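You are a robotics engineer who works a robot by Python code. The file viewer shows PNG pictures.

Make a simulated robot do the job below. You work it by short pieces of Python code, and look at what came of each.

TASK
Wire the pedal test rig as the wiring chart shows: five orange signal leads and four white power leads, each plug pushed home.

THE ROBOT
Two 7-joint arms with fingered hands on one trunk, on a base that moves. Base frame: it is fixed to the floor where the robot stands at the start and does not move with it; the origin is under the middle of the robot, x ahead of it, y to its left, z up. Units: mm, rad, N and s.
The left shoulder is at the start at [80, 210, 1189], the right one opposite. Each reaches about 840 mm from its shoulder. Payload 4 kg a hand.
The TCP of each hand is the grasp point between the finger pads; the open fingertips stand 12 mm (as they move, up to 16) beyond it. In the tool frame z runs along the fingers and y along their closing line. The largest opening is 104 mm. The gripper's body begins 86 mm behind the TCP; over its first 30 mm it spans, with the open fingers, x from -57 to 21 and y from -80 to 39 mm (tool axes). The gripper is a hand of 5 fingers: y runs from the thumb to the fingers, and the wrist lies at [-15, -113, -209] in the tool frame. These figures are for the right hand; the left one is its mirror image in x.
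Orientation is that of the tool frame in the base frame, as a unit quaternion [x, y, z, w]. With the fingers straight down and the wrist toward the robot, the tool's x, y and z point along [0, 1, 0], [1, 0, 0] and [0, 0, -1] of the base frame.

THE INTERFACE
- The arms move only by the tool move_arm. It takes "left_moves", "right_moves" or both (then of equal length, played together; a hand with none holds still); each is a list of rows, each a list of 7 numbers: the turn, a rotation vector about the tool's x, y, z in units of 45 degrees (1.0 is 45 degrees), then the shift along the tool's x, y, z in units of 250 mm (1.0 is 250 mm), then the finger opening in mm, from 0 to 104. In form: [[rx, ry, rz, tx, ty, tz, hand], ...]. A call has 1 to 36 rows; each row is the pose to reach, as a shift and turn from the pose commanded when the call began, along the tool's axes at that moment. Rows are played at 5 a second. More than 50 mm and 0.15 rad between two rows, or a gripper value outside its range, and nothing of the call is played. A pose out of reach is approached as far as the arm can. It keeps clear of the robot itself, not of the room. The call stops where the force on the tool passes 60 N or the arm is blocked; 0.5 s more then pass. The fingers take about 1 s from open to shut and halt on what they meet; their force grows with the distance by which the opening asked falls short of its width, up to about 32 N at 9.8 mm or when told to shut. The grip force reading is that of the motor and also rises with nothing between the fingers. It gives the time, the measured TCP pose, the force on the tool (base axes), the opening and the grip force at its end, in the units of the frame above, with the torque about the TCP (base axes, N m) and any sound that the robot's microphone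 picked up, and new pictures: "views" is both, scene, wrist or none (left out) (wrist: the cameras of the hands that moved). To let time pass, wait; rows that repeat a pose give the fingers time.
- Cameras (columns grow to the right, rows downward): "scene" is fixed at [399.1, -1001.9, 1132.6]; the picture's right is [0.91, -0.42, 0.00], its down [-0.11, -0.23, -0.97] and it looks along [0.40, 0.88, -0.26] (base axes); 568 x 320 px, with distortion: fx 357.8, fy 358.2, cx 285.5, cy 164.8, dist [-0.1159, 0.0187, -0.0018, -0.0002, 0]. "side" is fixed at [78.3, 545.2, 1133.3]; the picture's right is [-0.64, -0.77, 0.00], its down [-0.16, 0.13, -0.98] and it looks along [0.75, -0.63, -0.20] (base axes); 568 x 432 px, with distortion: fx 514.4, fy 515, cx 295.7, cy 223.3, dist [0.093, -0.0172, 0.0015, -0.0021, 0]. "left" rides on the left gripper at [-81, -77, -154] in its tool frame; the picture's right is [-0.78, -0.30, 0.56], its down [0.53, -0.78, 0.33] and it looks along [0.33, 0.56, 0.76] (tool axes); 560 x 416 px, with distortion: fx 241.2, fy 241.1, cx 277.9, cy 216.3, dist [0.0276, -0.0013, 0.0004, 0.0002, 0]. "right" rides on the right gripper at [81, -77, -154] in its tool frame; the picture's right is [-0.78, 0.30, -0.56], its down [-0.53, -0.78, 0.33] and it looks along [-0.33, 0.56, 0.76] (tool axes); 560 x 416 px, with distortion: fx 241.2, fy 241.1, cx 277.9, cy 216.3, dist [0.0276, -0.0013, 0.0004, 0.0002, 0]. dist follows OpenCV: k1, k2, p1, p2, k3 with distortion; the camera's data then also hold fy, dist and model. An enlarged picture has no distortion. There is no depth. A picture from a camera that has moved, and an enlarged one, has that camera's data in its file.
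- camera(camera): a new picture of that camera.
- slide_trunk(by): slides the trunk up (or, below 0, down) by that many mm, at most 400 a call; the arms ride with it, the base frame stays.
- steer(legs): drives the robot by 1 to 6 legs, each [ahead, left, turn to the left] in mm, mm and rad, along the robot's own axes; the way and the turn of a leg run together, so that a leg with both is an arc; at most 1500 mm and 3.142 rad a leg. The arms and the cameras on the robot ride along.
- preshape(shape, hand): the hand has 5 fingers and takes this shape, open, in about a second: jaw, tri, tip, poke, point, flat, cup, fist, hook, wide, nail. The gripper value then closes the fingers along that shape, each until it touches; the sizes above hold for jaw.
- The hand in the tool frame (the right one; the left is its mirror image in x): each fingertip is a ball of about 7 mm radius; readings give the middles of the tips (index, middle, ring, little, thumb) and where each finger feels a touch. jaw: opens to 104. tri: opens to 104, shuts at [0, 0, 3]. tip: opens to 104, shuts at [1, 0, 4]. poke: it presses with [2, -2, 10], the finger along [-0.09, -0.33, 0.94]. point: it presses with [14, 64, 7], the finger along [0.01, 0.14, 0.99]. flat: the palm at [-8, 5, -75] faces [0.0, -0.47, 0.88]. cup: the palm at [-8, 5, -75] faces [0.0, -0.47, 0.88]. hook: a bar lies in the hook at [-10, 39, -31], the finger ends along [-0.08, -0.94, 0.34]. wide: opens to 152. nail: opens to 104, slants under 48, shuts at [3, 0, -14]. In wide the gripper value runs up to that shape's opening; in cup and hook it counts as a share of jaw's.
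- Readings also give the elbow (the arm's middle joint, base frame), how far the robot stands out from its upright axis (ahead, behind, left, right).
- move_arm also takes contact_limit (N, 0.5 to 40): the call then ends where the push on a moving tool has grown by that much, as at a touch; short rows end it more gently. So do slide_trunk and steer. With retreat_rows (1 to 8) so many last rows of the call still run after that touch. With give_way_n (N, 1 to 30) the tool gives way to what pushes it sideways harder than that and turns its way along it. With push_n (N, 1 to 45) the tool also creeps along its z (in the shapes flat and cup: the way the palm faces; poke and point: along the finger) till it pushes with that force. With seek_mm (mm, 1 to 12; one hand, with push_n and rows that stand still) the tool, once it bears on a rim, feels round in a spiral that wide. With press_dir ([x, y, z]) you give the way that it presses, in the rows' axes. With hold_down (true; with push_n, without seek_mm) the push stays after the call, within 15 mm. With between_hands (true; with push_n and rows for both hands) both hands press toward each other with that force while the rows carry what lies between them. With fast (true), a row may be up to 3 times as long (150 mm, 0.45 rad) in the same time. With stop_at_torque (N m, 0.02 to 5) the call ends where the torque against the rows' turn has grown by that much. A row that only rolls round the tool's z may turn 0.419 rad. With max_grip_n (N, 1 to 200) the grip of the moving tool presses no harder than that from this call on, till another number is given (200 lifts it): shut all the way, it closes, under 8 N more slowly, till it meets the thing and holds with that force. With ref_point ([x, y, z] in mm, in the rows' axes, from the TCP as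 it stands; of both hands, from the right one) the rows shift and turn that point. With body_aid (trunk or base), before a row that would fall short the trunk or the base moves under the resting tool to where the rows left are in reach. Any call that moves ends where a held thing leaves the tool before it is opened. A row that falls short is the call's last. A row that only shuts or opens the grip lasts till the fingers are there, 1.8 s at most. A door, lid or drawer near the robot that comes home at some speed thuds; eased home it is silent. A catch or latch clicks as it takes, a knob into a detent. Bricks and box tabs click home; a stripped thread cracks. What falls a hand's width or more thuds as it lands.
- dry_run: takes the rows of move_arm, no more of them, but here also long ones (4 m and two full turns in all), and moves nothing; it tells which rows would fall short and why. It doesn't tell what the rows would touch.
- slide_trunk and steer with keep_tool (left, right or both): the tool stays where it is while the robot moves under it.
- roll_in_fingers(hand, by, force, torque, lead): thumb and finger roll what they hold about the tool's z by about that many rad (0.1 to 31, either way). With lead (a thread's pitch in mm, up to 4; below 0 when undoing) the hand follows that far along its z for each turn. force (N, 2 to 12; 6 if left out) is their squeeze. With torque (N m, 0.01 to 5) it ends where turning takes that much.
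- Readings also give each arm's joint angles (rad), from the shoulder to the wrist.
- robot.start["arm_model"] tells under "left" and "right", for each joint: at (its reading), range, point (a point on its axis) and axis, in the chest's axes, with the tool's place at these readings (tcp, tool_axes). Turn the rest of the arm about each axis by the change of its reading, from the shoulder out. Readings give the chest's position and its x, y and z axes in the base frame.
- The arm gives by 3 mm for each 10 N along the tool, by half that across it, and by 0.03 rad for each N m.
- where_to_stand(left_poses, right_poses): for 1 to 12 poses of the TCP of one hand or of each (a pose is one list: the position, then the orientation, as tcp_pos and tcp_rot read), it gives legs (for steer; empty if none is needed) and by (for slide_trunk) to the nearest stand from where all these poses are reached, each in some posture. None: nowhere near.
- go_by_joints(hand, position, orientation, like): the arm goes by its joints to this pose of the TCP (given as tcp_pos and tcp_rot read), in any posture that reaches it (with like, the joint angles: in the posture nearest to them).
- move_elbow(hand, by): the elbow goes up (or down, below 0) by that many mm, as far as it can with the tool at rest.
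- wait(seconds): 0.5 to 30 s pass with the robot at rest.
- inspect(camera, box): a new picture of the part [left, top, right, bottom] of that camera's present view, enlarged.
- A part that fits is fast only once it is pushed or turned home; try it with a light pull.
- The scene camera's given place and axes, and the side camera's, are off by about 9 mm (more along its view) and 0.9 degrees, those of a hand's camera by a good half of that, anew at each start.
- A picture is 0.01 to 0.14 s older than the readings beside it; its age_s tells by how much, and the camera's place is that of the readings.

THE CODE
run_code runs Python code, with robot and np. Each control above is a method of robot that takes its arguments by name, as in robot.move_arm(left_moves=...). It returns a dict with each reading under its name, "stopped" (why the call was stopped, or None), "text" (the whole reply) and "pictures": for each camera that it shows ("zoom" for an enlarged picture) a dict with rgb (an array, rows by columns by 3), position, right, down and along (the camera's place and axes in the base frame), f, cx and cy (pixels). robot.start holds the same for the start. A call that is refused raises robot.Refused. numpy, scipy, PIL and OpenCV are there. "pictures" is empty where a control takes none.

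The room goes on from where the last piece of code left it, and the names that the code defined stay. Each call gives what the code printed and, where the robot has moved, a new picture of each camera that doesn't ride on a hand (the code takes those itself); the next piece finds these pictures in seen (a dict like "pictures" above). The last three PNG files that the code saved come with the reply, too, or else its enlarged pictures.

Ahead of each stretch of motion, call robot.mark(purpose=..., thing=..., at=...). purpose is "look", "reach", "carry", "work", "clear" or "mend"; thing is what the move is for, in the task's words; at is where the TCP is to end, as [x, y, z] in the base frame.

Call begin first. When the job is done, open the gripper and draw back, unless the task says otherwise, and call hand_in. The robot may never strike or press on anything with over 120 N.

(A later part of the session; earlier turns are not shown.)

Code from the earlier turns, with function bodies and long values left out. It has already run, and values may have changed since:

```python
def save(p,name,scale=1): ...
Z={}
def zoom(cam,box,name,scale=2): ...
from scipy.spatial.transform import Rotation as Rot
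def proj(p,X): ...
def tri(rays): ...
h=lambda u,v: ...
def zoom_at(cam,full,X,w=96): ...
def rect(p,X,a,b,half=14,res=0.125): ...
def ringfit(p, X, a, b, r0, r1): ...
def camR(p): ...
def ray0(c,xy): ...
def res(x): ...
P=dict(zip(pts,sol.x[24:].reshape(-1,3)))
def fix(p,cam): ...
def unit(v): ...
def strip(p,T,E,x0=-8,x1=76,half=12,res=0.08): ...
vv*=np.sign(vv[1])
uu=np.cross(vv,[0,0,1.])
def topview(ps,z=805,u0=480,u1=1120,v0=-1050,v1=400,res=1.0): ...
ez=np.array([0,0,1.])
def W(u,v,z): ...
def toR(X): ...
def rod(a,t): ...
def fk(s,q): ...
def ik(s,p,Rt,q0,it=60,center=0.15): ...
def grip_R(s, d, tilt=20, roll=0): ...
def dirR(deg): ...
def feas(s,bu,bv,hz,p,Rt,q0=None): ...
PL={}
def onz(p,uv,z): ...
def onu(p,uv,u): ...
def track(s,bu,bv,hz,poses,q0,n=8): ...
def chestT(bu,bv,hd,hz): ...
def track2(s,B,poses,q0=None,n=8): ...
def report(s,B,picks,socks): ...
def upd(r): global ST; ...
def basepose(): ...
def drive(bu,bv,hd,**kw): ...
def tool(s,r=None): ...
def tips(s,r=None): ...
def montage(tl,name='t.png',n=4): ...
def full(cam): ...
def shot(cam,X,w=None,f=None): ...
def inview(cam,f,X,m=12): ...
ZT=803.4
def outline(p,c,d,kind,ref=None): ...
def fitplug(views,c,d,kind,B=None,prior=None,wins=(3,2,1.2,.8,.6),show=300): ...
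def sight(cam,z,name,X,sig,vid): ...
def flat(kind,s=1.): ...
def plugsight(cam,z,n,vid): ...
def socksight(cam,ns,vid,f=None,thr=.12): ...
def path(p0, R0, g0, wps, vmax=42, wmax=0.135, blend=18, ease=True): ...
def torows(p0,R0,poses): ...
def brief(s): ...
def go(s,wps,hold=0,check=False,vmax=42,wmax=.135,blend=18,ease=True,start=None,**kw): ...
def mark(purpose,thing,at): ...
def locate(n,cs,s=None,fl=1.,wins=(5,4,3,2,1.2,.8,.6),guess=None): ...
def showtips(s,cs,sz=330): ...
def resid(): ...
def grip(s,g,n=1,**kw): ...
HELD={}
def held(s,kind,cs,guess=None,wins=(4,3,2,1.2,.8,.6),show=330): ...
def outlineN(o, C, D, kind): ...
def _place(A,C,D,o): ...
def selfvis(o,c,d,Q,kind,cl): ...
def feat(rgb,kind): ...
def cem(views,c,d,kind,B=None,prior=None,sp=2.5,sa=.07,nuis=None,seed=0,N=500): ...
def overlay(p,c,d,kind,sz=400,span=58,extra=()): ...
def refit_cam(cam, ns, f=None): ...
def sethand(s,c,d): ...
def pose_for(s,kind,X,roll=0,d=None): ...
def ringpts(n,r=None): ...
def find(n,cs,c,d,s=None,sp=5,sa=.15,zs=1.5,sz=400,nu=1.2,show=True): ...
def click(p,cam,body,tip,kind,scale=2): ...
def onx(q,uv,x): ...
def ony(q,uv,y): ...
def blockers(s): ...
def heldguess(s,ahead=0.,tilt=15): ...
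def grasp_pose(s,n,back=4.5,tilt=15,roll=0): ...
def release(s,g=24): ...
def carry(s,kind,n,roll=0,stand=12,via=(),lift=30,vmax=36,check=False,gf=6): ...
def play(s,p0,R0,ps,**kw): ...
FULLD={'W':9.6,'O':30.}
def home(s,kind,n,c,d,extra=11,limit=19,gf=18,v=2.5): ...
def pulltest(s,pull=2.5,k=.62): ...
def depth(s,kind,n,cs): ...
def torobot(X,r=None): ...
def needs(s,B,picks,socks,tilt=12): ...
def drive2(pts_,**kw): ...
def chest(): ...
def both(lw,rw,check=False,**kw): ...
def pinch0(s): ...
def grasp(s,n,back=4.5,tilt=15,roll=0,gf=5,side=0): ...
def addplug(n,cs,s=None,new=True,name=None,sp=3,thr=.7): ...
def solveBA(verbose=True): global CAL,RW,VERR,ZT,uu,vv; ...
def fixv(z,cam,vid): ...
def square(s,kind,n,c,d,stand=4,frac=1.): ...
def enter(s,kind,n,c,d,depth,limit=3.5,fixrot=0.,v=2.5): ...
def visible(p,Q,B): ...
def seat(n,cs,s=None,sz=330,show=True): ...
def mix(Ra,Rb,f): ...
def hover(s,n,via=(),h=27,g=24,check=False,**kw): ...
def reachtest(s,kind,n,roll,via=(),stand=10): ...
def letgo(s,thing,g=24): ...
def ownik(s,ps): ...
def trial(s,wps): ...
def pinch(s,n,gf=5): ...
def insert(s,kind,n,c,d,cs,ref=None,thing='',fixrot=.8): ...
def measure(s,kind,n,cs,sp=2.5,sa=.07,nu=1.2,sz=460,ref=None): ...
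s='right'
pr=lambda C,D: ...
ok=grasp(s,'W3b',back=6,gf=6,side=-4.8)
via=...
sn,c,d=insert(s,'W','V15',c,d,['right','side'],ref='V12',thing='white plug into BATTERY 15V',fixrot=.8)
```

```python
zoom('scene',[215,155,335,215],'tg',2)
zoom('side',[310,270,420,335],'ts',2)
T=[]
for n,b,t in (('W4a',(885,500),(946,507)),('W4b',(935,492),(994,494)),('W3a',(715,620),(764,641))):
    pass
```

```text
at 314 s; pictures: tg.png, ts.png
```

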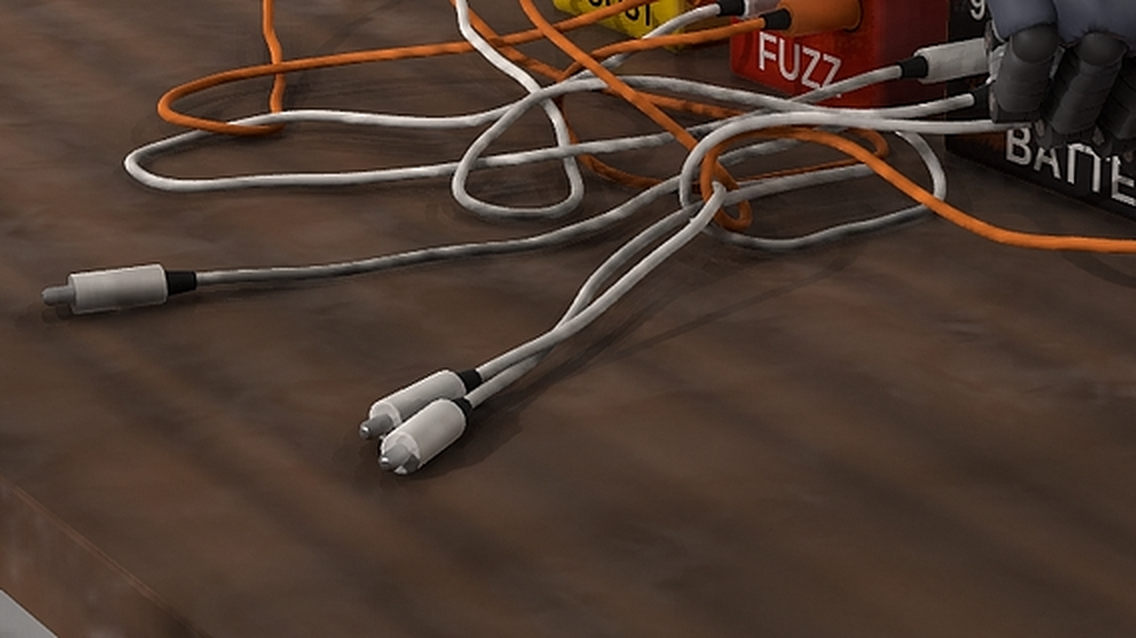

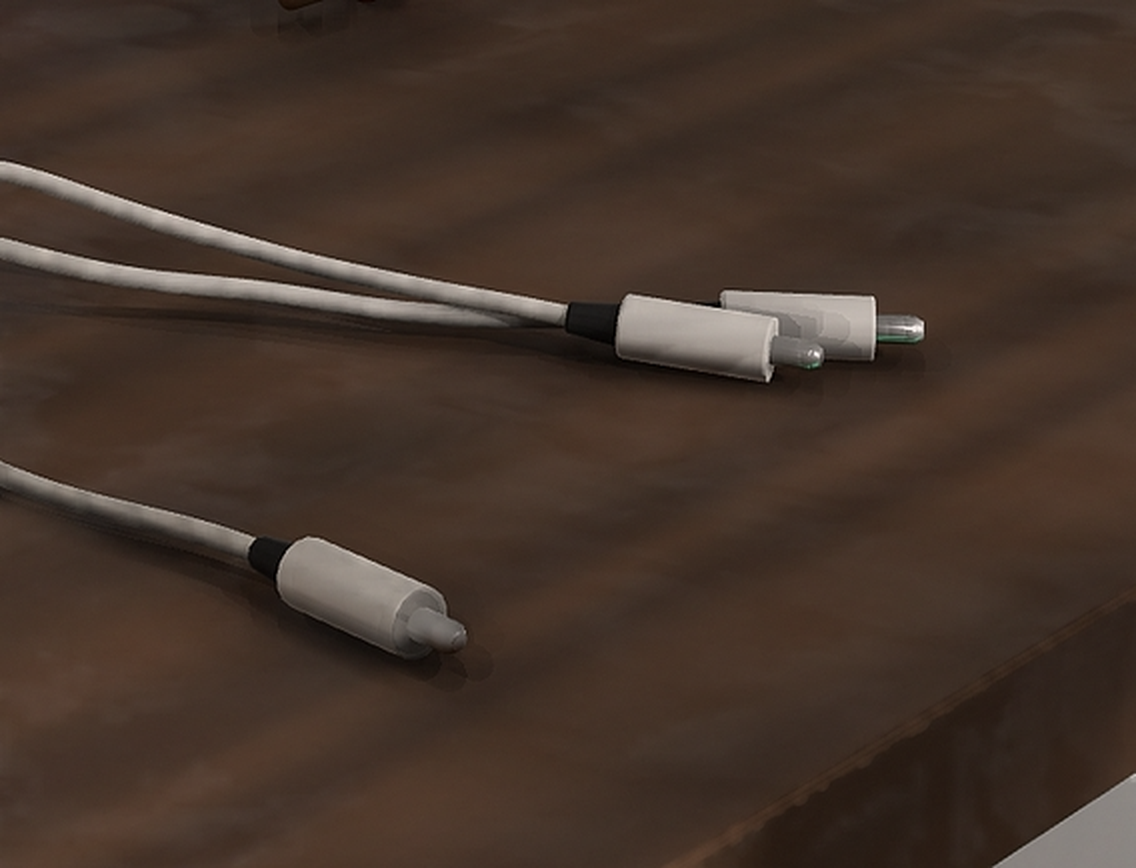

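```python
T=[]
for n,b,t in (('W4a',(697,338),(820,354)),('W4b',(798,325),(920,329)),('W3a',(358,597),(462,637))):
    c0,d0=click(Z['ts'],'side',b,t,n[0]); T+=find(n,['side','scene'],c0,d0,sp=2.5,sa=.08,show=False,sz=300)
montage(T,n=4)
ca,da=PL['W4a']; cb,db=PL['W4b']; r=np.cross(db,ez); print('a rel b: along',(ca-cb)@db,'right',(ca-cb)@r, 'angle',np.degrees(np.arcsin(da@r)))
```

```text
W4a [ 659.55 -289.67  806.58] yaw -159.2 pitch -2.0 moved [-0.84  1.45  0.74] {} [1.16 0.96]
W4b [ 650.08 -309.19  805.92] yaw -145.9 pitch 0.2 moved [-0.08  0.55  0.07] {} [0.93 1.33]
W3a [ 634.28 -147.95  805.95] yaw 168.0 pitch 0.3 moved [-0.37 -0.09  0.1 ] {} [1.25 1.07]
a rel b: along -18.78813969230352 right 10.84444422469179 angle 13.336226363371116
at 314 s; pictures: t.png
```

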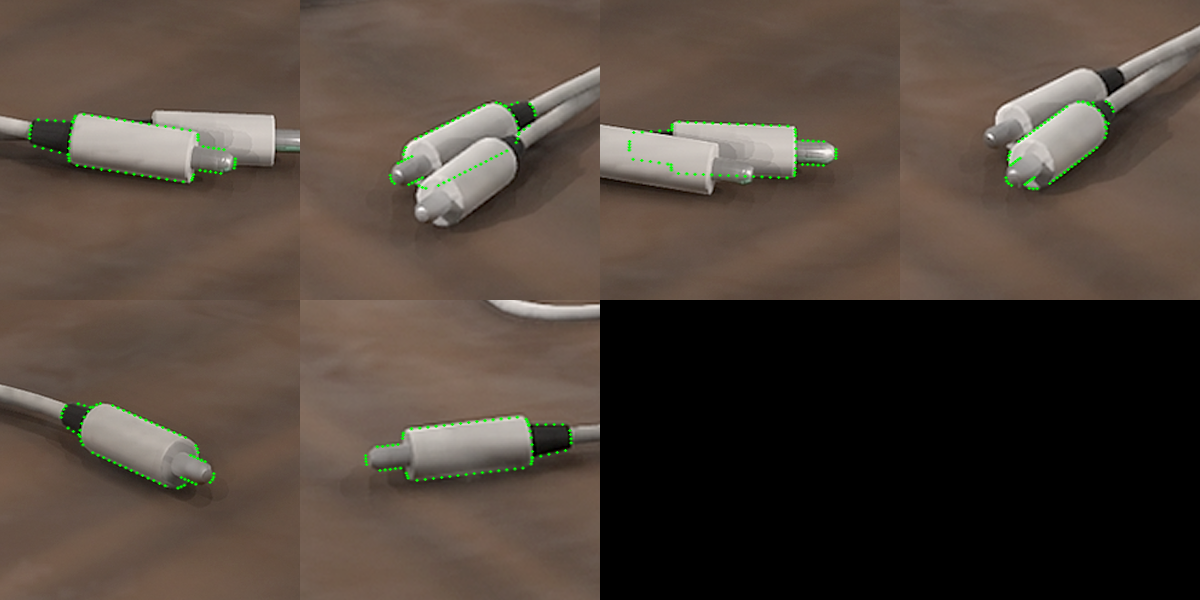

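```python
def mixl(R0,R1,f,ang):
    Rr=R1@(rod(ez,np.radians(ang))@R0).T
    return Rot.from_rotvec(Rot.from_matrix(Rr).as_rotvec()*f).as_matrix()@rod(ez,np.radians(ang)*f)@R0
pg,Rg=grasp_pose(s,'W4b',-15); pg=pg+Rg[:,1]*-4.8
p,Rt=tool(s); A=(p-Rt[:,2]*32-uu*4,Rt,20.5)
wps=[A,(W(830,-280,893),mixl(Rt,Rg,.3,214),20.5),(W(720,-305,875),mixl(Rt,Rg,.7,214),20.5),(pg+ez*27,Rg,20.5)]
trial(s,wps); print(toR(pg))
```

```text
29 right hand would fall short: row 25, 26, 27, 28, 29 (row 25: joint 7 at its end (1 is at the shoulder); short by 4.0 mm and 1.641 rad; another posture of the arm reaches the last pose; with body_aid the robot looks for a place from which the rows are in reach)

own ik [ 1.06  0.59 -1.49  1.32  1.29 -1.49 -1.31] 0.0 0.52 elbow [ 573. -610. 1050.] wrist [ 760. -376. 1018.]
[ 639.32 -321.08  793.27]
at 314 s; pictures: scene, side
```

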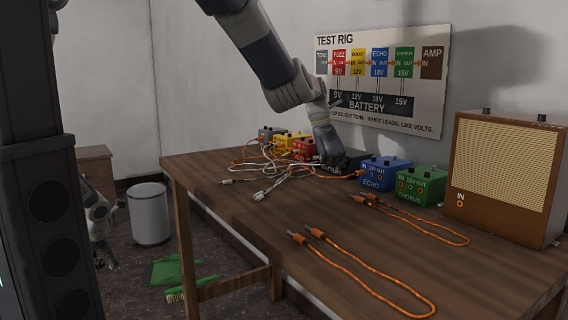

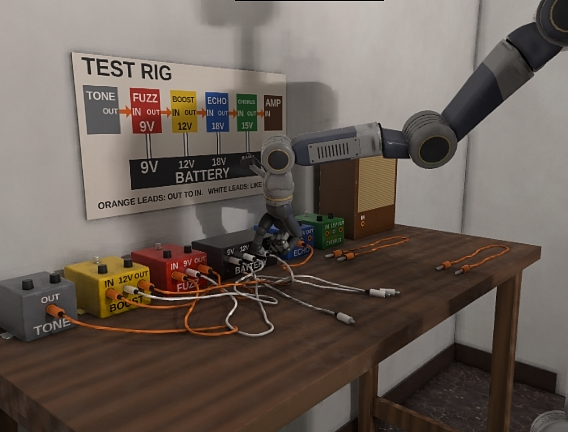

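```python
def torows(p0,R0,ps):
    rows=[]; last=np.zeros(3)
    for X,R_,g in ps:
        v=Rot.from_matrix(R0.T@R_).as_rotvec(); a=np.linalg.norm(v)
        if a>1e-6:
            v2=v/a*(a-2*np.pi)
            if np.linalg.norm(v2-last)<np.linalg.norm(v-last): v=v2
        last=v; rows.append([float(x) for x in np.r_[v/(np.pi/4),R0.T@(X-p0)/250,g]])
    return rows
trial(s,wps)
```

```text
29 every row is in reach

own ik [ 1.06  0.59 -1.49  1.32  1.29 -1.49 -1.31] 0.0 0.52 elbow [ 573. -610. 1050.] wrist [ 760. -376. 1018.]
at 314 s; pictures: scene, side
```

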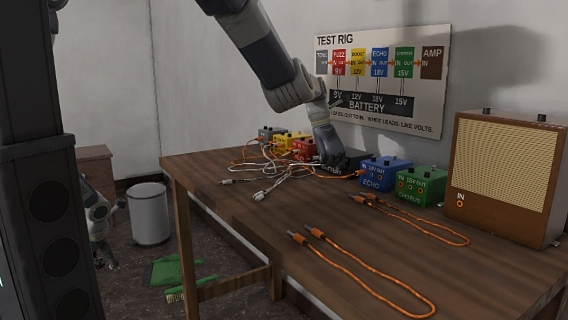

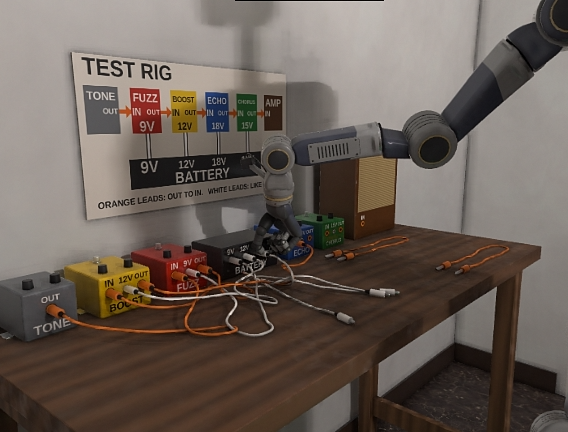

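```python
A=letgo(s,'white plug in BATTERY 15V',g=20.5); wps[0]=A
mark('reach','white lead for BATTERY 18V',pg)
go(s,wps,blend=10,hold=1)
T=find('W4b',['right'],*PL['W4b'],s,zs=.5,sp=2,sa=.05,show=False,sz=460)+find('W4a',['right'],*PL['W4a'],s,zs=1,sp=2,sa=.05,show=False,sz=460); montage(T,n=2)
ca,da=PL['W4a']; cb,db=PL['W4b']; r=np.cross(db,ez); print('a rel b: along',(ca-cb)@db,'right',(ca-cb)@r, 'angle',np.degrees(np.arcsin(da@r)))
save(full('right'),'r.png',2); seat('V15',['side','scene'],s,show=False)[0]
```

```text
[315.5] right stop=None tcp(rig)=[ 928.9 -254.8  830.9] F=[ 0.5  0.3 -0.5] w=21.1 gf=0.1 tips=[1.7, 17.8, -13.8],[3.1, -18.0, -14.8] q=[0.18, 0.859, -0.576, 0.632, 0.154, -1.419, 2.436] elb=[ 644. -444. 1090.]
   > right joints allow a turn about the tool's z of: [0.524, -3.491]
[322.2] right stop=None tcp(rig)=[ 639.2 -323.5  820.4] F=[-0.3 -0.1  0.5] w=21.1 gf=0.1 tips=[1.7, 17.8, -13.8],[3.1, -18.0, -14.8] q=[0.979, 0.394, -1.154, 1.337, 1.03, -1.682, -1.389] elb=[ 531. -574. 1016.]
   > right joints allow a turn about the tool's z of: [3.316, -2.094]
W4b [ 648.74 -307.38  805.69] yaw -146.1 pitch 0.1 moved [-1.35  1.81 -0.23] {} [1.2]
W4a [ 658.51 -287.45  805.8 ] yaw -158.6 pitch 0.1 moved [-1.04  2.22 -0.78] {} [0.41]
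a rel b: along -19.237006516840218 right 11.076011692882073 angle 12.49834007295554
V15 gap 0.23 [ 0.37 -0.15] [1.23 1.34]
at 322 s; pictures: scene, side, t.png, r.png
```

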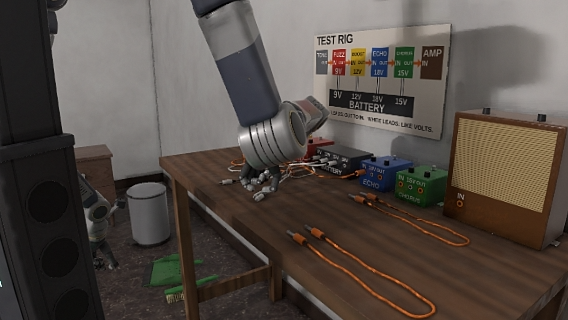

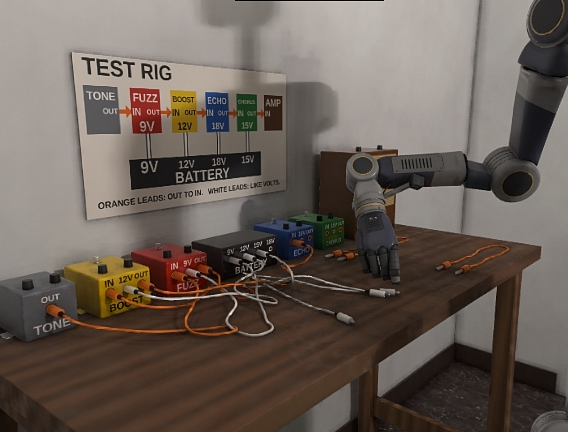

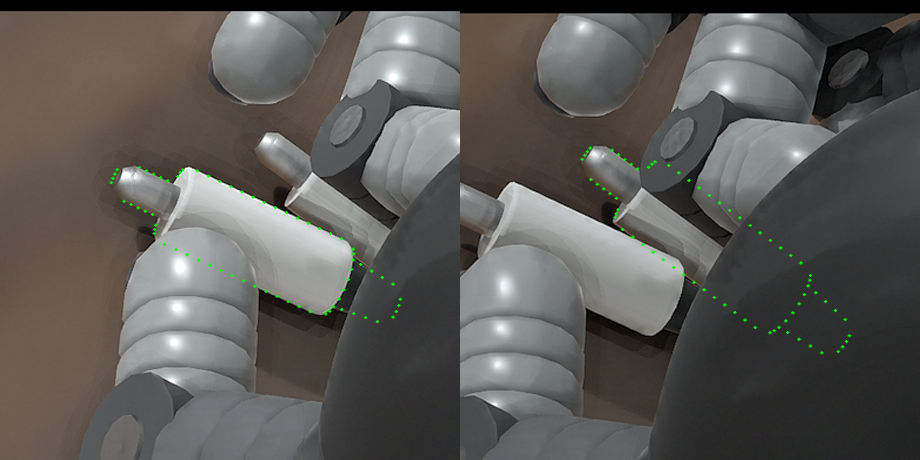

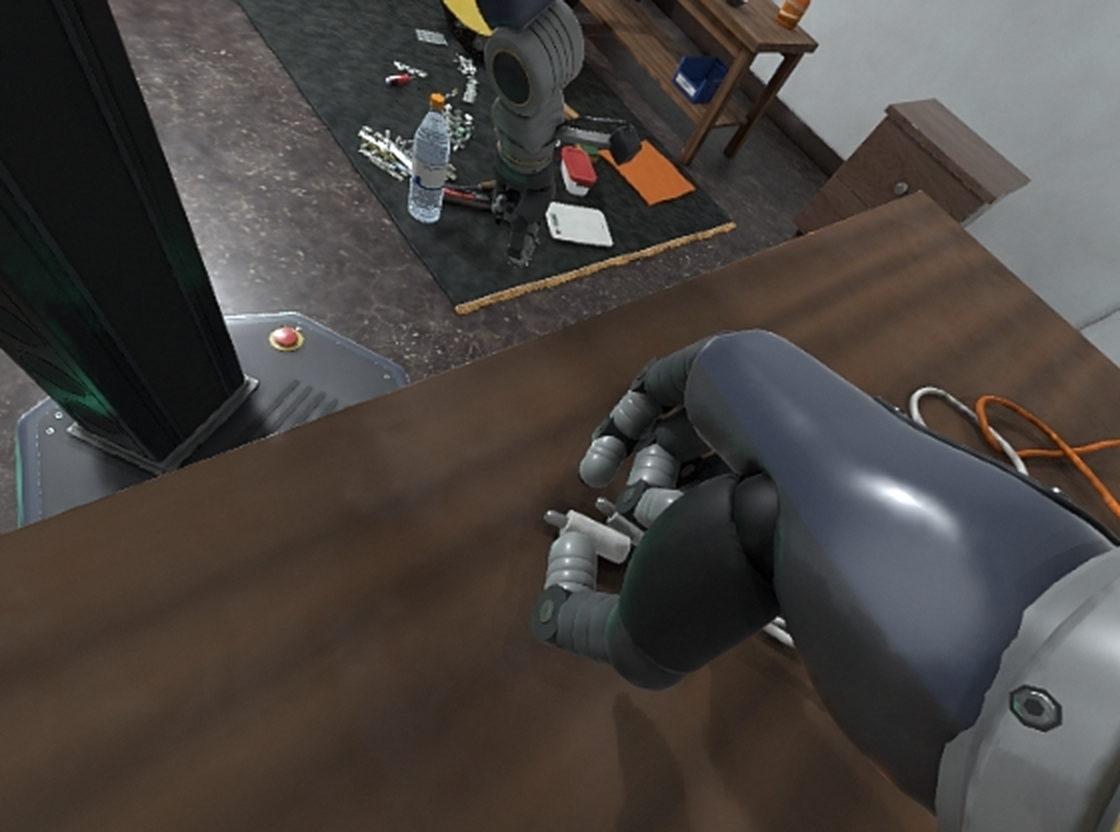

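```python
p1,Rg=grasp_pose(s,'W4b',-15); p2,_=grasp_pose(s,'W4b',7); sd=Rg[:,1]*-3.8
go(s,[(p1+sd+ez*12,Rg,20.5),(p1+sd+ez*1.2,Rg,20.5),(p2+sd+ez*1.2,Rg,20.5)],vmax=5,blend=1,ease=False,contact_limit=5,hold=1)
print(toR(tool(s)[0]-p2))
T=find('W4b',['right'],*PL['W4b'],s,zs=.5,sp=2,sa=.05,show=False,sz=460); montage(T,n=2)
save(shot('side',PL['W4b'][0],w=96),'a.png',1.3); save(shot('scene',PL['W4b'][0],w=96),'b.png',1.3)
```

```text
[324.5] right stop=None tcp(rig)=[ 654.5 -304.8  794.6] F=[-0.6 -0.5 -0.1] w=21.1 gf=0.1 tips=[1.7, 17.8, -13.8],[3.1, -18.0, -14.8] q=[0.834, 0.456, -1.108, 1.173, 1.087, -1.571, -1.422] elb=[ 554. -563. 1026.]
   > right joints allow a turn about the tool's z of: [3.142, -1.92]
[ 1.02 -1.82  1.33]
W4b [ 658.38 -305.54  805.8 ] yaw -151.3 pitch 0.3 moved [9.64 1.84 0.12] {} [1.21]
at 325 s; pictures: scene, side, t.png, a.png, b.png
```

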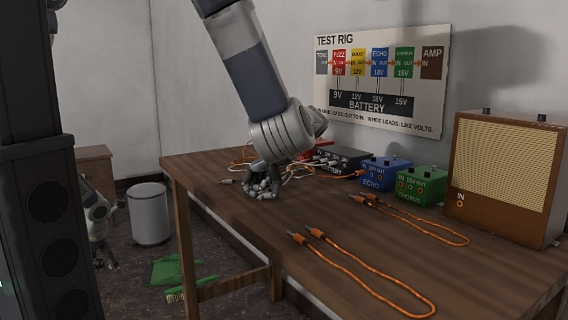

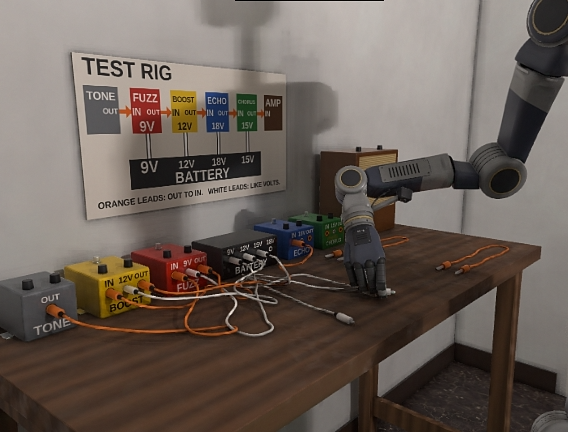

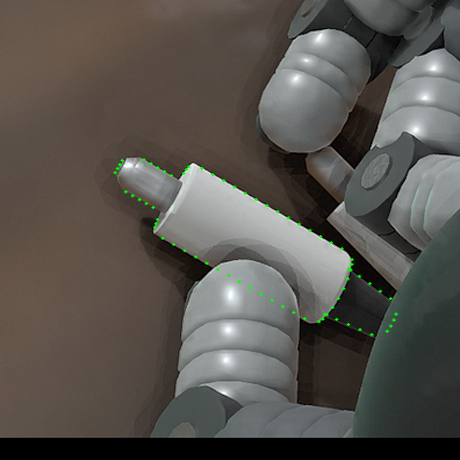

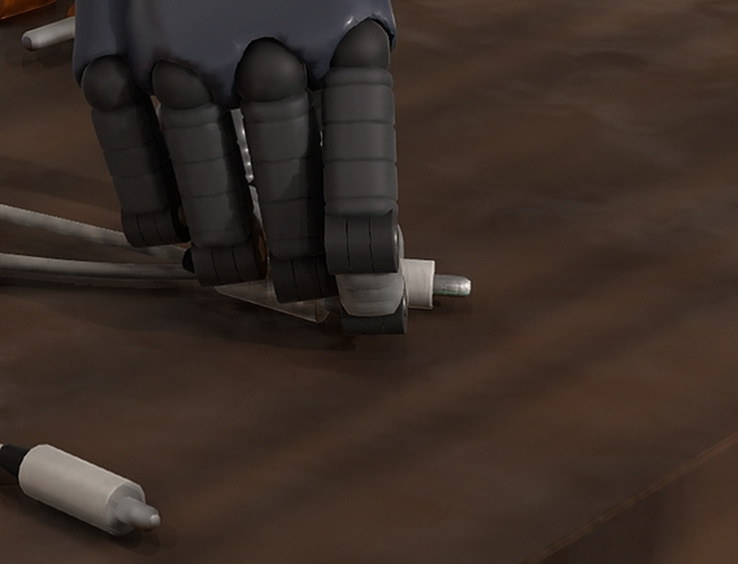

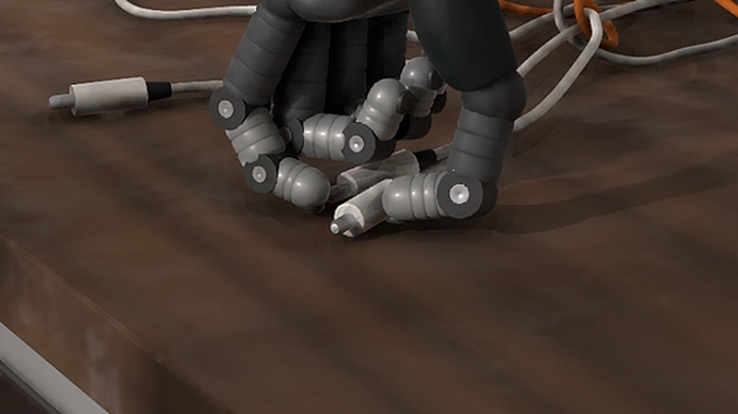

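```python
p,Rt=tool(s); cb,db=PL['W4b']; print('b in hand',Rt.T@(cb-p))
p2,Rg=grasp_pose(s,'W4b',9); sd=Rg[:,1]*-4.3; print('move',Rt.T@(p2+sd+ez*1.2-p))
p1,_=grasp_pose(s,'W4b',-3)
go(s,[(p1+sd+ez*1.2,Rg,20.5),(p2+sd+ez*1.2,Rg,20.5)],vmax=4,wmax=.05,blend=1,ease=False,hold=1)
T=find('W4b',['right'],*PL['W4b'],s,zs=.5,sp=3,sa=.06,show=False,sz=460); montage(T,n=2)
p,Rt=tool(s); cb,db=PL['W4b']; print('b in hand',Rt.T@(cb-p))
save(shot('scene',PL['W4b'][0],w=96),'b.png',1.3)
```

```text
b in hand [  0.19  -2.71 -11.56]
move [-10.5   -6.87  -2.69]
[325.9] right stop=None tcp(rig)=[ 668.7 -304.1  794.8] F=[ 0.2 -0.8  0.5] w=21.1 gf=0.0 tips=[1.7, 17.8, -13.8],[3.1, -18.0, -14.8] q=[0.841, 0.459, -1.075, 1.157, 1.084, -1.539, -1.374] elb=[ 554. -563. 1025.]
   > right joints allow a turn about the tool's z of: [2.793, -1.92]
W4b [ 661.76 -311.28  805.61] yaw -151.7 pitch -0.5 moved [ 3.38 -5.74 -0.19] {} [1.26]
b in hand [12.03 -3.02 -7.92]
at 326 s; pictures: scene, side, t.png, b.png
```

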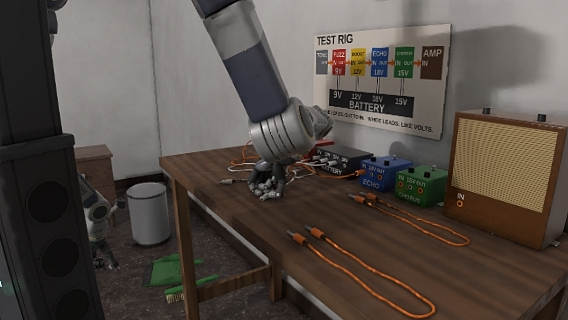

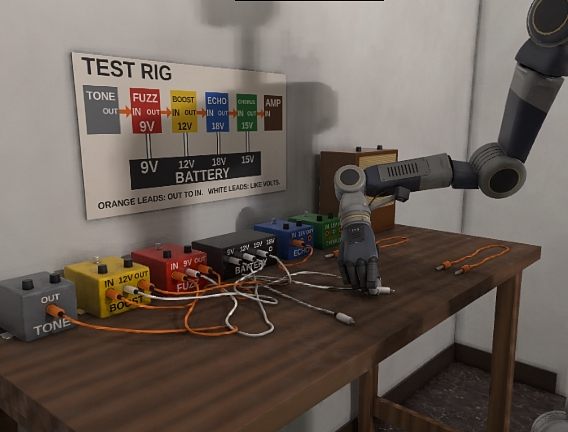

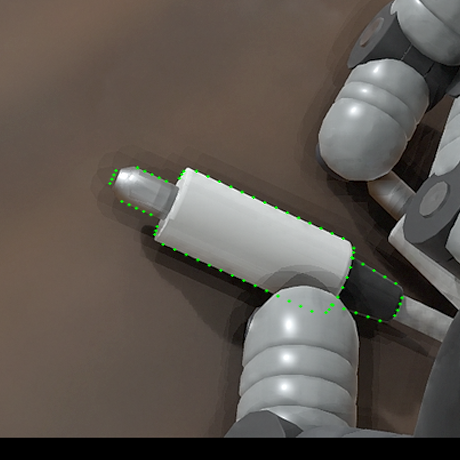

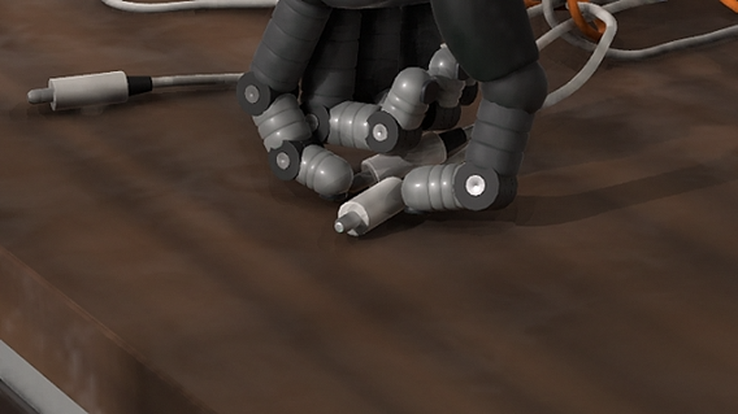

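```python
p2,Rg=grasp_pose(s,'W4b',5.5)
go(s,[(p2+Rg[:,1]*-1.5+ez*.3,Rg,20.5)],vmax=4,ease=False)
ok=pinch(s,'W4b',6); print(ok)
def carry2(s,kind,n,roll,ang,via,stand=10,lift=20,vmax=32,gf=6,check=False):
    p,Rt=tool(s); pp,Rp=pose_for(s,kind,P[n]-uu*stand,roll)
    wps=[(p+ez*lift,Rt,0)]+[(X,mixl(Rt,Rp,f,ang),0) for X,f in via]+[(pp-uu*22+ez*8,mixl(Rt,Rp,.95,ang),0),(pp,Rp,0)]
    if check: return trial(s,wps+[(pp+uu*(stand+FULLD[kind]+12),Rp,0)])
    ps=path(p,Rt,0,[(p+ez*12,Rt,0)],vmax=7,ease=False)+path(p+ez*12,Rt,0,wps,vmax,.135,12); ps+=ps[-1:]
    play(s,p,Rt,ps,max_grip_n=gf)
via=[(W(690,-360,825),.12),(W(790,-365,870),.55)]
carry2(s,'W','V18',-26,-208,via,check=True)
save(shot('right',PL['W4b'][0],w=160),'a.png',1.3); save(shot('scene',PL['W4b'][0],w=96),'b.png',1.3)
```

```text
[326.6] right stop=None tcp(rig)=[ 665.8 -309.3  794.2] F=[-0.8  0.1  0.3] w=21.1 gf=0.1 tips=[1.7, 17.8, -13.8],[3.1, -18.0, -14.8] q=[0.89, 0.447, -1.11, 1.182, 1.082, -1.538, -1.384] elb=[ 547. -569. 1026.]
   > right joints allow a turn about the tool's z of: [2.967, -1.92]
[328.8] right stop=None tcp(rig)=[ 665.8 -309.6  792.3] F=[ 0.3 -1.5  3. ] w=7.4 gf=6.4 tips=[3.9, 8.8, -14.2],[2.5, -12.9, -16.4] q=[0.887, 0.447, -1.11, 1.175, 1.082, -1.536, -1.388] elb=[ 547. -569. 1026.]
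   > right_touch: [[3.3, 4.6, -13.1], -, -, -, [2.0, -7.6, -12.8]]
   > right joints allow a turn about the tool's z of: [2.967, -1.92]
guess (array([  6.84,  -2.41, -11.17]), array([ 0.96, -0.02,  0.26]))
True
29 every row is in reach

own ik [ 0.17  0.8  -0.28  0.66 -0.08 -1.39  2.33] 0.0 0.61 elbow [ 624. -440. 1076.] wrist [ 876. -278. 1058.]
at 329 s; pictures: scene, side, a.png, b.png
```

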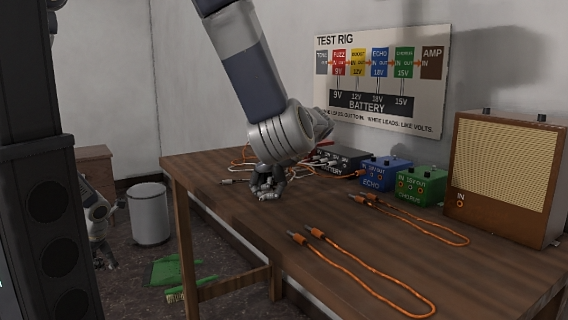

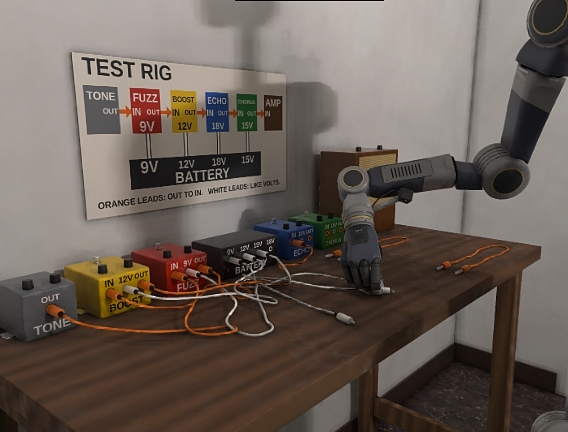

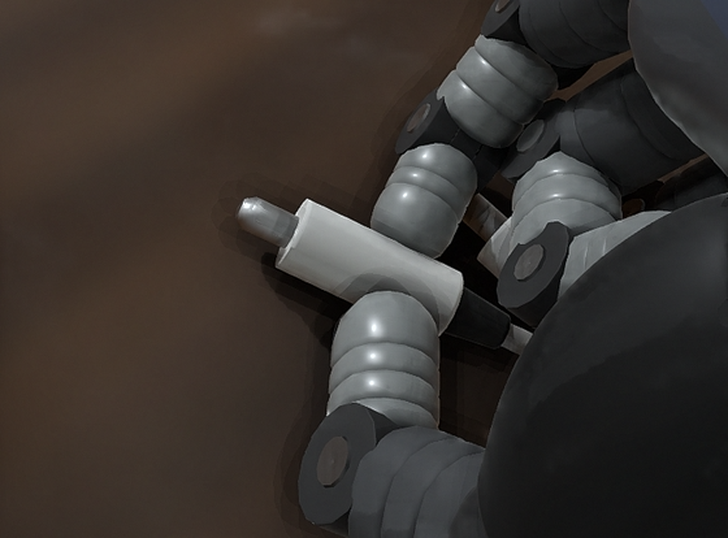

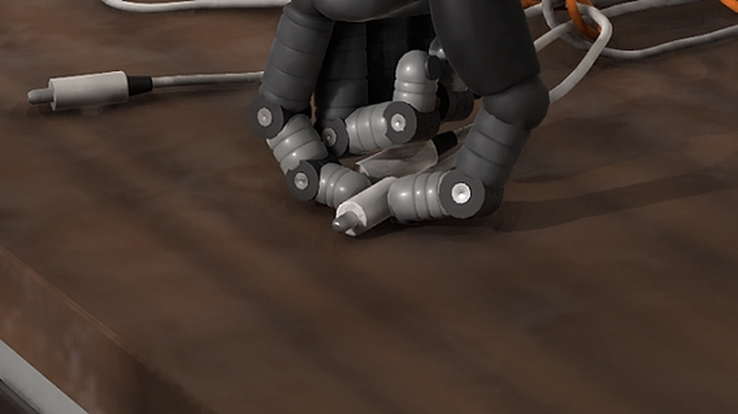

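```python
mark('carry','white lead to BATTERY 18V',P['V18']-uu*35)
carry2(s,'W','V18',-26,-208,via,vmax=28)
c,d=measure(s,'W','V18',['right','side'],sa=.14,ref='V15')
zoom('side',[200,220,430,340],'ts',2)
zoom('scene',[215,145,385,225],'tg',2)
```

```text
[335.6] right stop=None tcp(rig)=[ 910.  -294.3  829.6] F=[-0.3  0.1 -0.2] w=4.6 gf=2.8 tips=[4.1, 7.9, -12.8],[2.7, -13.0, -13.5] q=[0.389, 0.75, -0.812, 0.887, 0.23, -1.482, 2.525] elb=[ 633. -497. 1068.]
   > right_touch: [[2.4, 2.7, -10.1], -, -, -, [3.9, -7.5, -8.8]]
   > right joints allow a turn about the tool's z of: [1.047, -6.283]
ref V15 [-2.4  -1.18 -0.69] [1.41]
in hand [ 5.99 -2.54 -6.42] tilt -31.5 skew -2.9
tip-socket (u,v,z) [-11.97   6.46  -9.7 ] yaw 8.9 pitch -13.9 {0: array([ 0.45, -0.14])} [1.1  1.16]
at 336 s; pictures: scene, side, t.png, ts.png, tg.png
```

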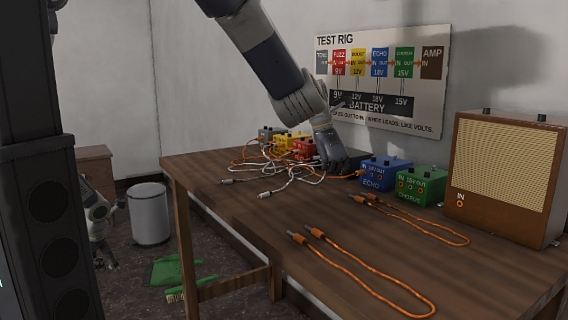

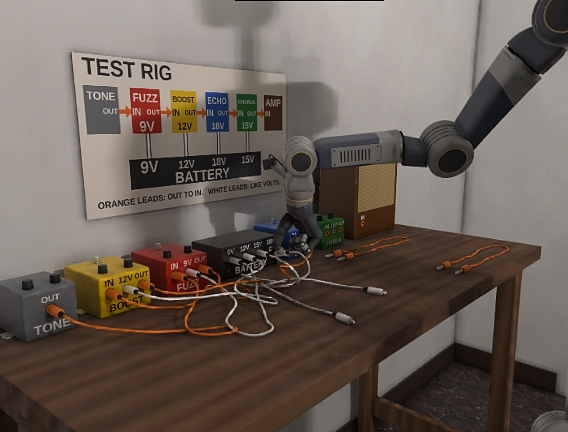

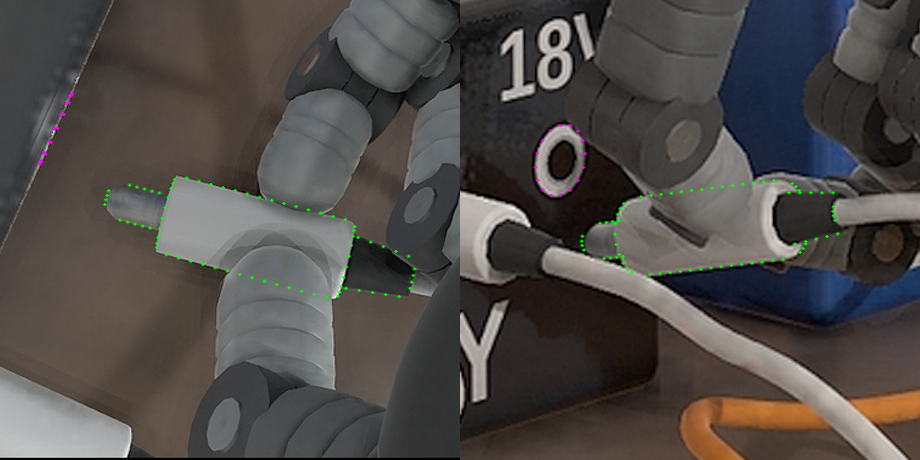

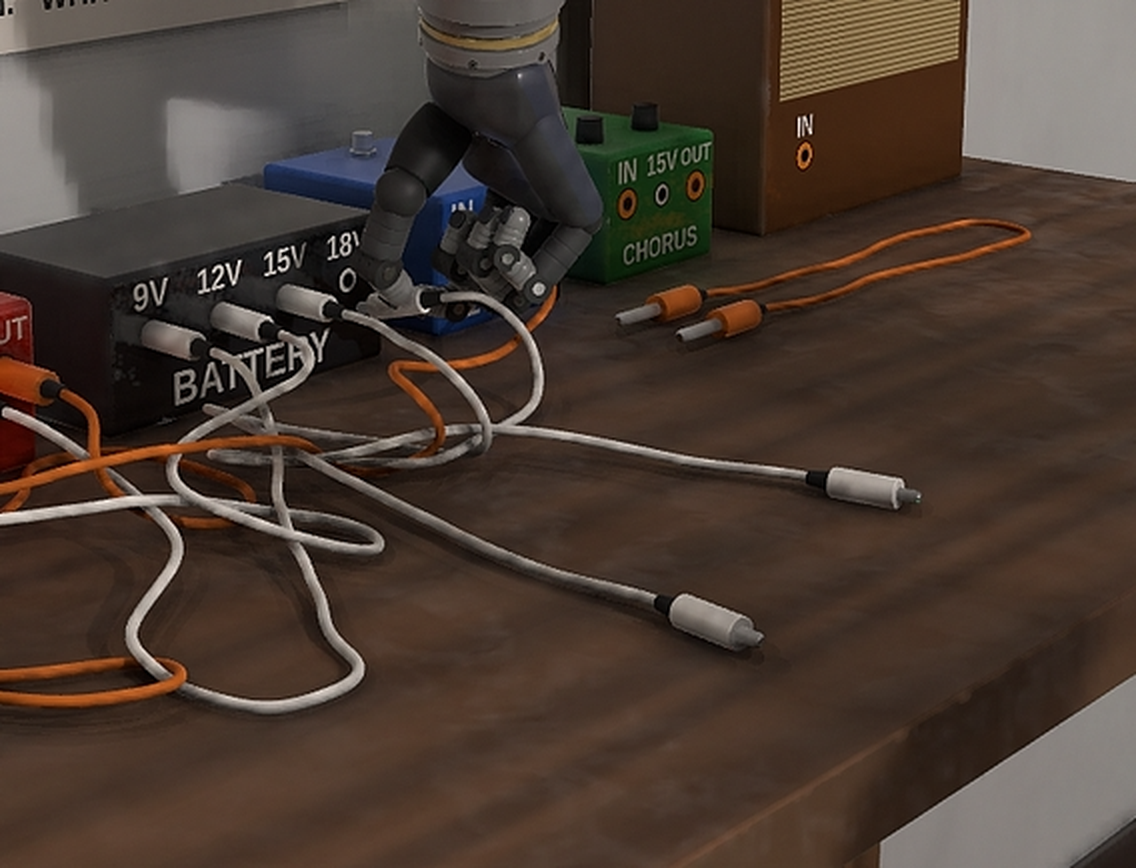

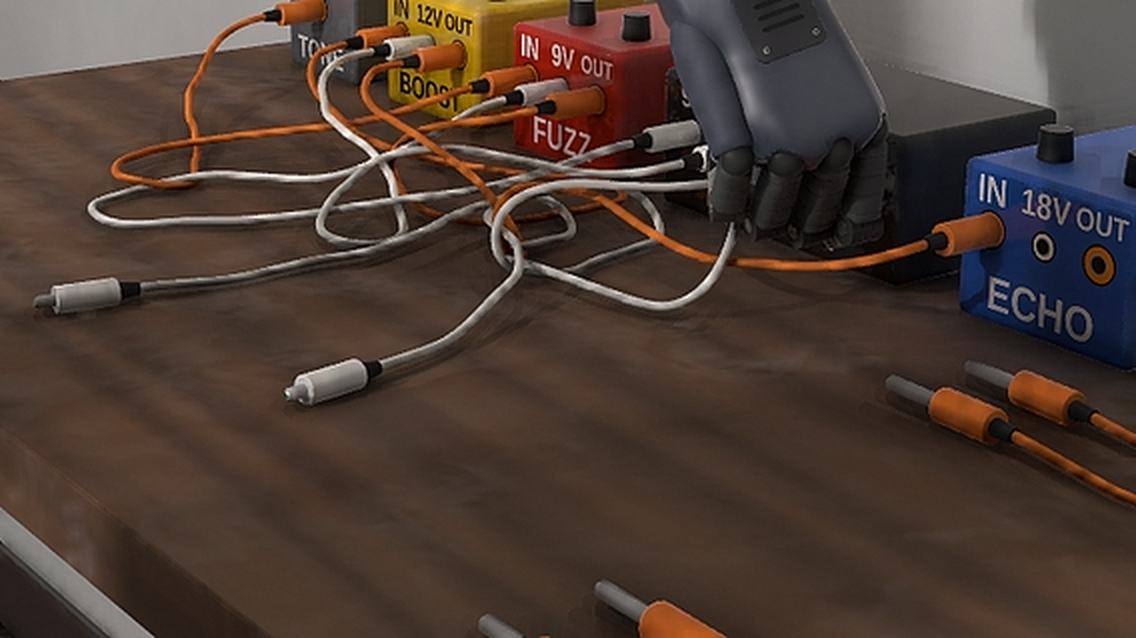

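```python
p,Rt=tool(s)
dn=unit(uu*np.cos(np.radians(-8))+vv*np.sin(np.radians(-8)))
Rs=grip_R(s,dn,19,0); Xs=W(812,-358,ZT+6)
ps_=Xs-Rs@(pinch0(s))
ch,dh=HELD[s]
low=min((ps_+Rs@(ch+dh*13.6))[2]-6,(ps_+Rs@(ch+dh*23.5))[2]-2.5); print('lowest plug point at nominal',low-ZT, toR(ps_))
up=ZT-low+.5
mark('mend','white plug for BATTERY 18V, grip again',ps_)
wps=[(p-uu*14+ez*14,Rt,0),(W(850,-335,842),mix(Rt,Rs,.55),0),(ps_+ez*(up+16),Rs,0),(ps_+ez*(up+4),Rs,0)]
trial(s,wps)
go(s,wps,vmax=14,wmax=.08,blend=6,hold=0)
c,d=measure(s,'W','V18',['right','side','scene'],sa=.1); print(toR(c))
```

```text
lowest plug point at nominal -7.421729004299777 [ 813.3  -359.19  793.34]
6 every row is in reach

own ik [ 0.08  0.49 -0.44  0.96 -0.4  -1.81  2.63] 0.0 0.2 elbow [ 550. -461. 1025.] wrist [ 748. -235.  998.]
[338.3] right stop=None tcp(rig)=[ 812.9 -359.1  804.1] F=[-0.  -0.2  0.1] w=4.7 gf=2.8 tips=[4.1, 7.9, -12.8],[2.7, -13.0, -13.5] q=[0.319, 0.588, -0.97, 0.969, -0.044, -1.847, 2.815] elb=[ 596. -488. 1043.]
   > right_touch: [[4.9, 3.0, -9.8], -, -, -, [2.4, -8.7, -8.7]]
   > right joints allow a turn about the tool's z of: [0.349, -6.283]
in hand [ 6.37 -3.19 -6.9 ] tilt -30.4 skew 0.7
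tip-socket (u,v,z) [-108.78  -61.44  -33.53] yaw -8.6 pitch -11.1 {0: array([ 2.51, -1.05])} [1.29 1.08 0.23]
[ 817.06 -356.4   812.7 ]
at 338 s; pictures: scene, side, t.png
```

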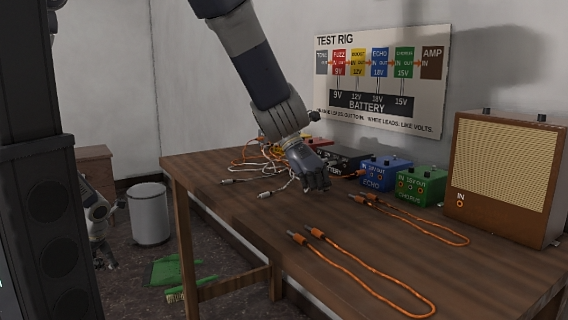

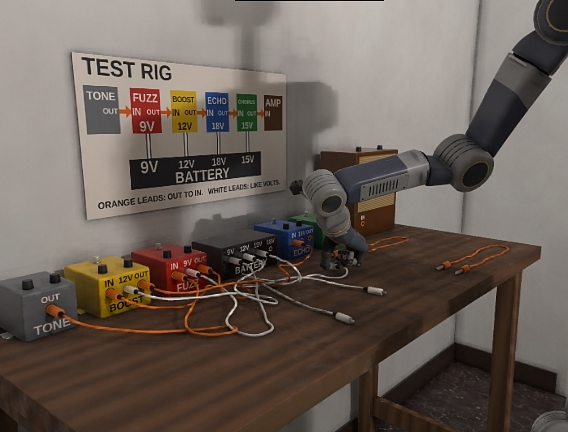

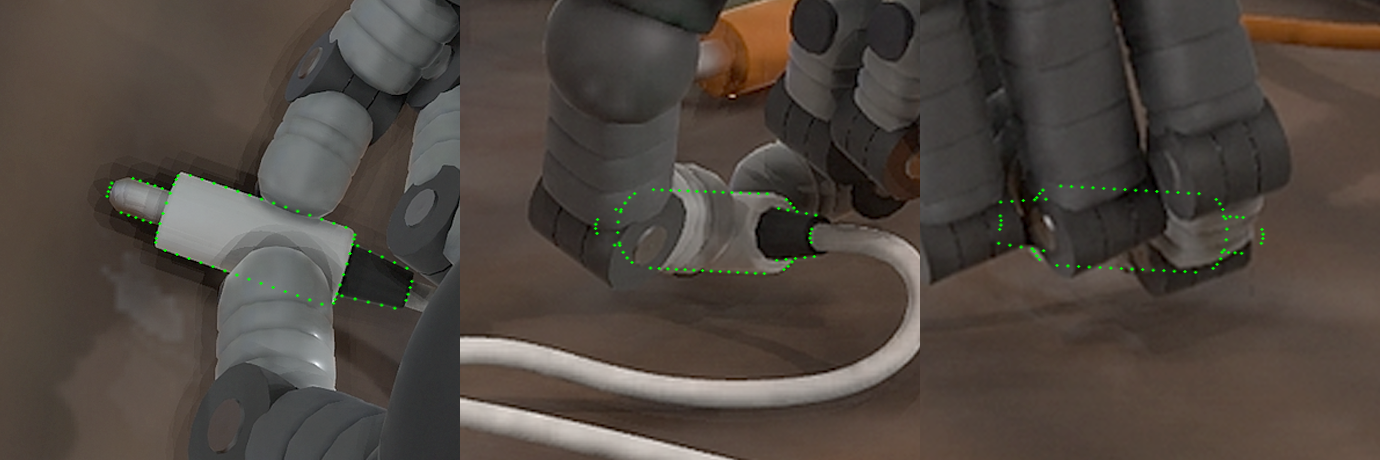

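```python
p,Rt=tool(s); Rs=grip_R(s,dn,15,0); ps_=W(812.5,-357.5,ZT+6)-Rs@pinch0(s)
go(s,[(p-ez*5.5,Rt,0)],vmax=3,ease=False)
p,Rt=tool(s)
ps=[(p-ez*.5,Rt,16),(p-ez*1,mix(Rt,Rs,.3),16),((p+ps_)/2,mix(Rt,Rs,.7),16),(ps_+ez*1,Rs,16),(ps_+ez*1,Rs,16)]
play(s,p,Rt,ps)
PL['W4b']=(W(818,-357,ZT+6),dn)
T=find('W4b',['right'],*PL['W4b'],s,zs=.7,sp=3,sa=.15,show=False,sz=460); montage(T,n=2)
p,Rt=tool(s); cb,db=PL['W4b']; print('b in hand',Rt.T@(cb-p),Rt.T@db)
save(shot('side',PL['W4b'][0],w=96),'b.png',1.3)
```

```text
[339.0] right stop=None tcp(rig)=[ 812.7 -360.   798.5] F=[ 0.7 -0.   0.8] w=5.0 gf=2.9 tips=[3.9, 8.4, -13.0],[3.0, -13.5, -14.8] q=[0.316, 0.585, -0.969, 0.951, -0.044, -1.829, 2.819] elb=[ 595. -493. 1044.]
   > right_touch: [[2.6, 3.7, -10.1], -, -, -, [3.0, -8.4, -8.8]]
   > right joints allow a turn about the tool's z of: [0.349, -6.283]
[340.9] right stop=None tcp(rig)=[ 814.9 -359.3  796.3] F=[-0.3 -0.6  0.6] w=15.3 gf=0.0 tips=[3.1, 14.7, -13.3],[2.6, -16.5, -14.4] q=[0.304, 0.613, -0.939, 0.911, 0.007, -1.826, 2.765] elb=[ 598. -486. 1050.]
   > right joints allow a turn about the tool's z of: [0.524, -6.283]
W4b [ 817.64 -361.5   805.99] yaw -0.2 pitch -1.1 moved [-0.36 -4.5   0.15] {} [1.48]
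b in hand [ 5.44  1.78 -8.58] [ 0.95 -0.14  0.28]
at 341 s; pictures: scene, side, t.png, b.png
```

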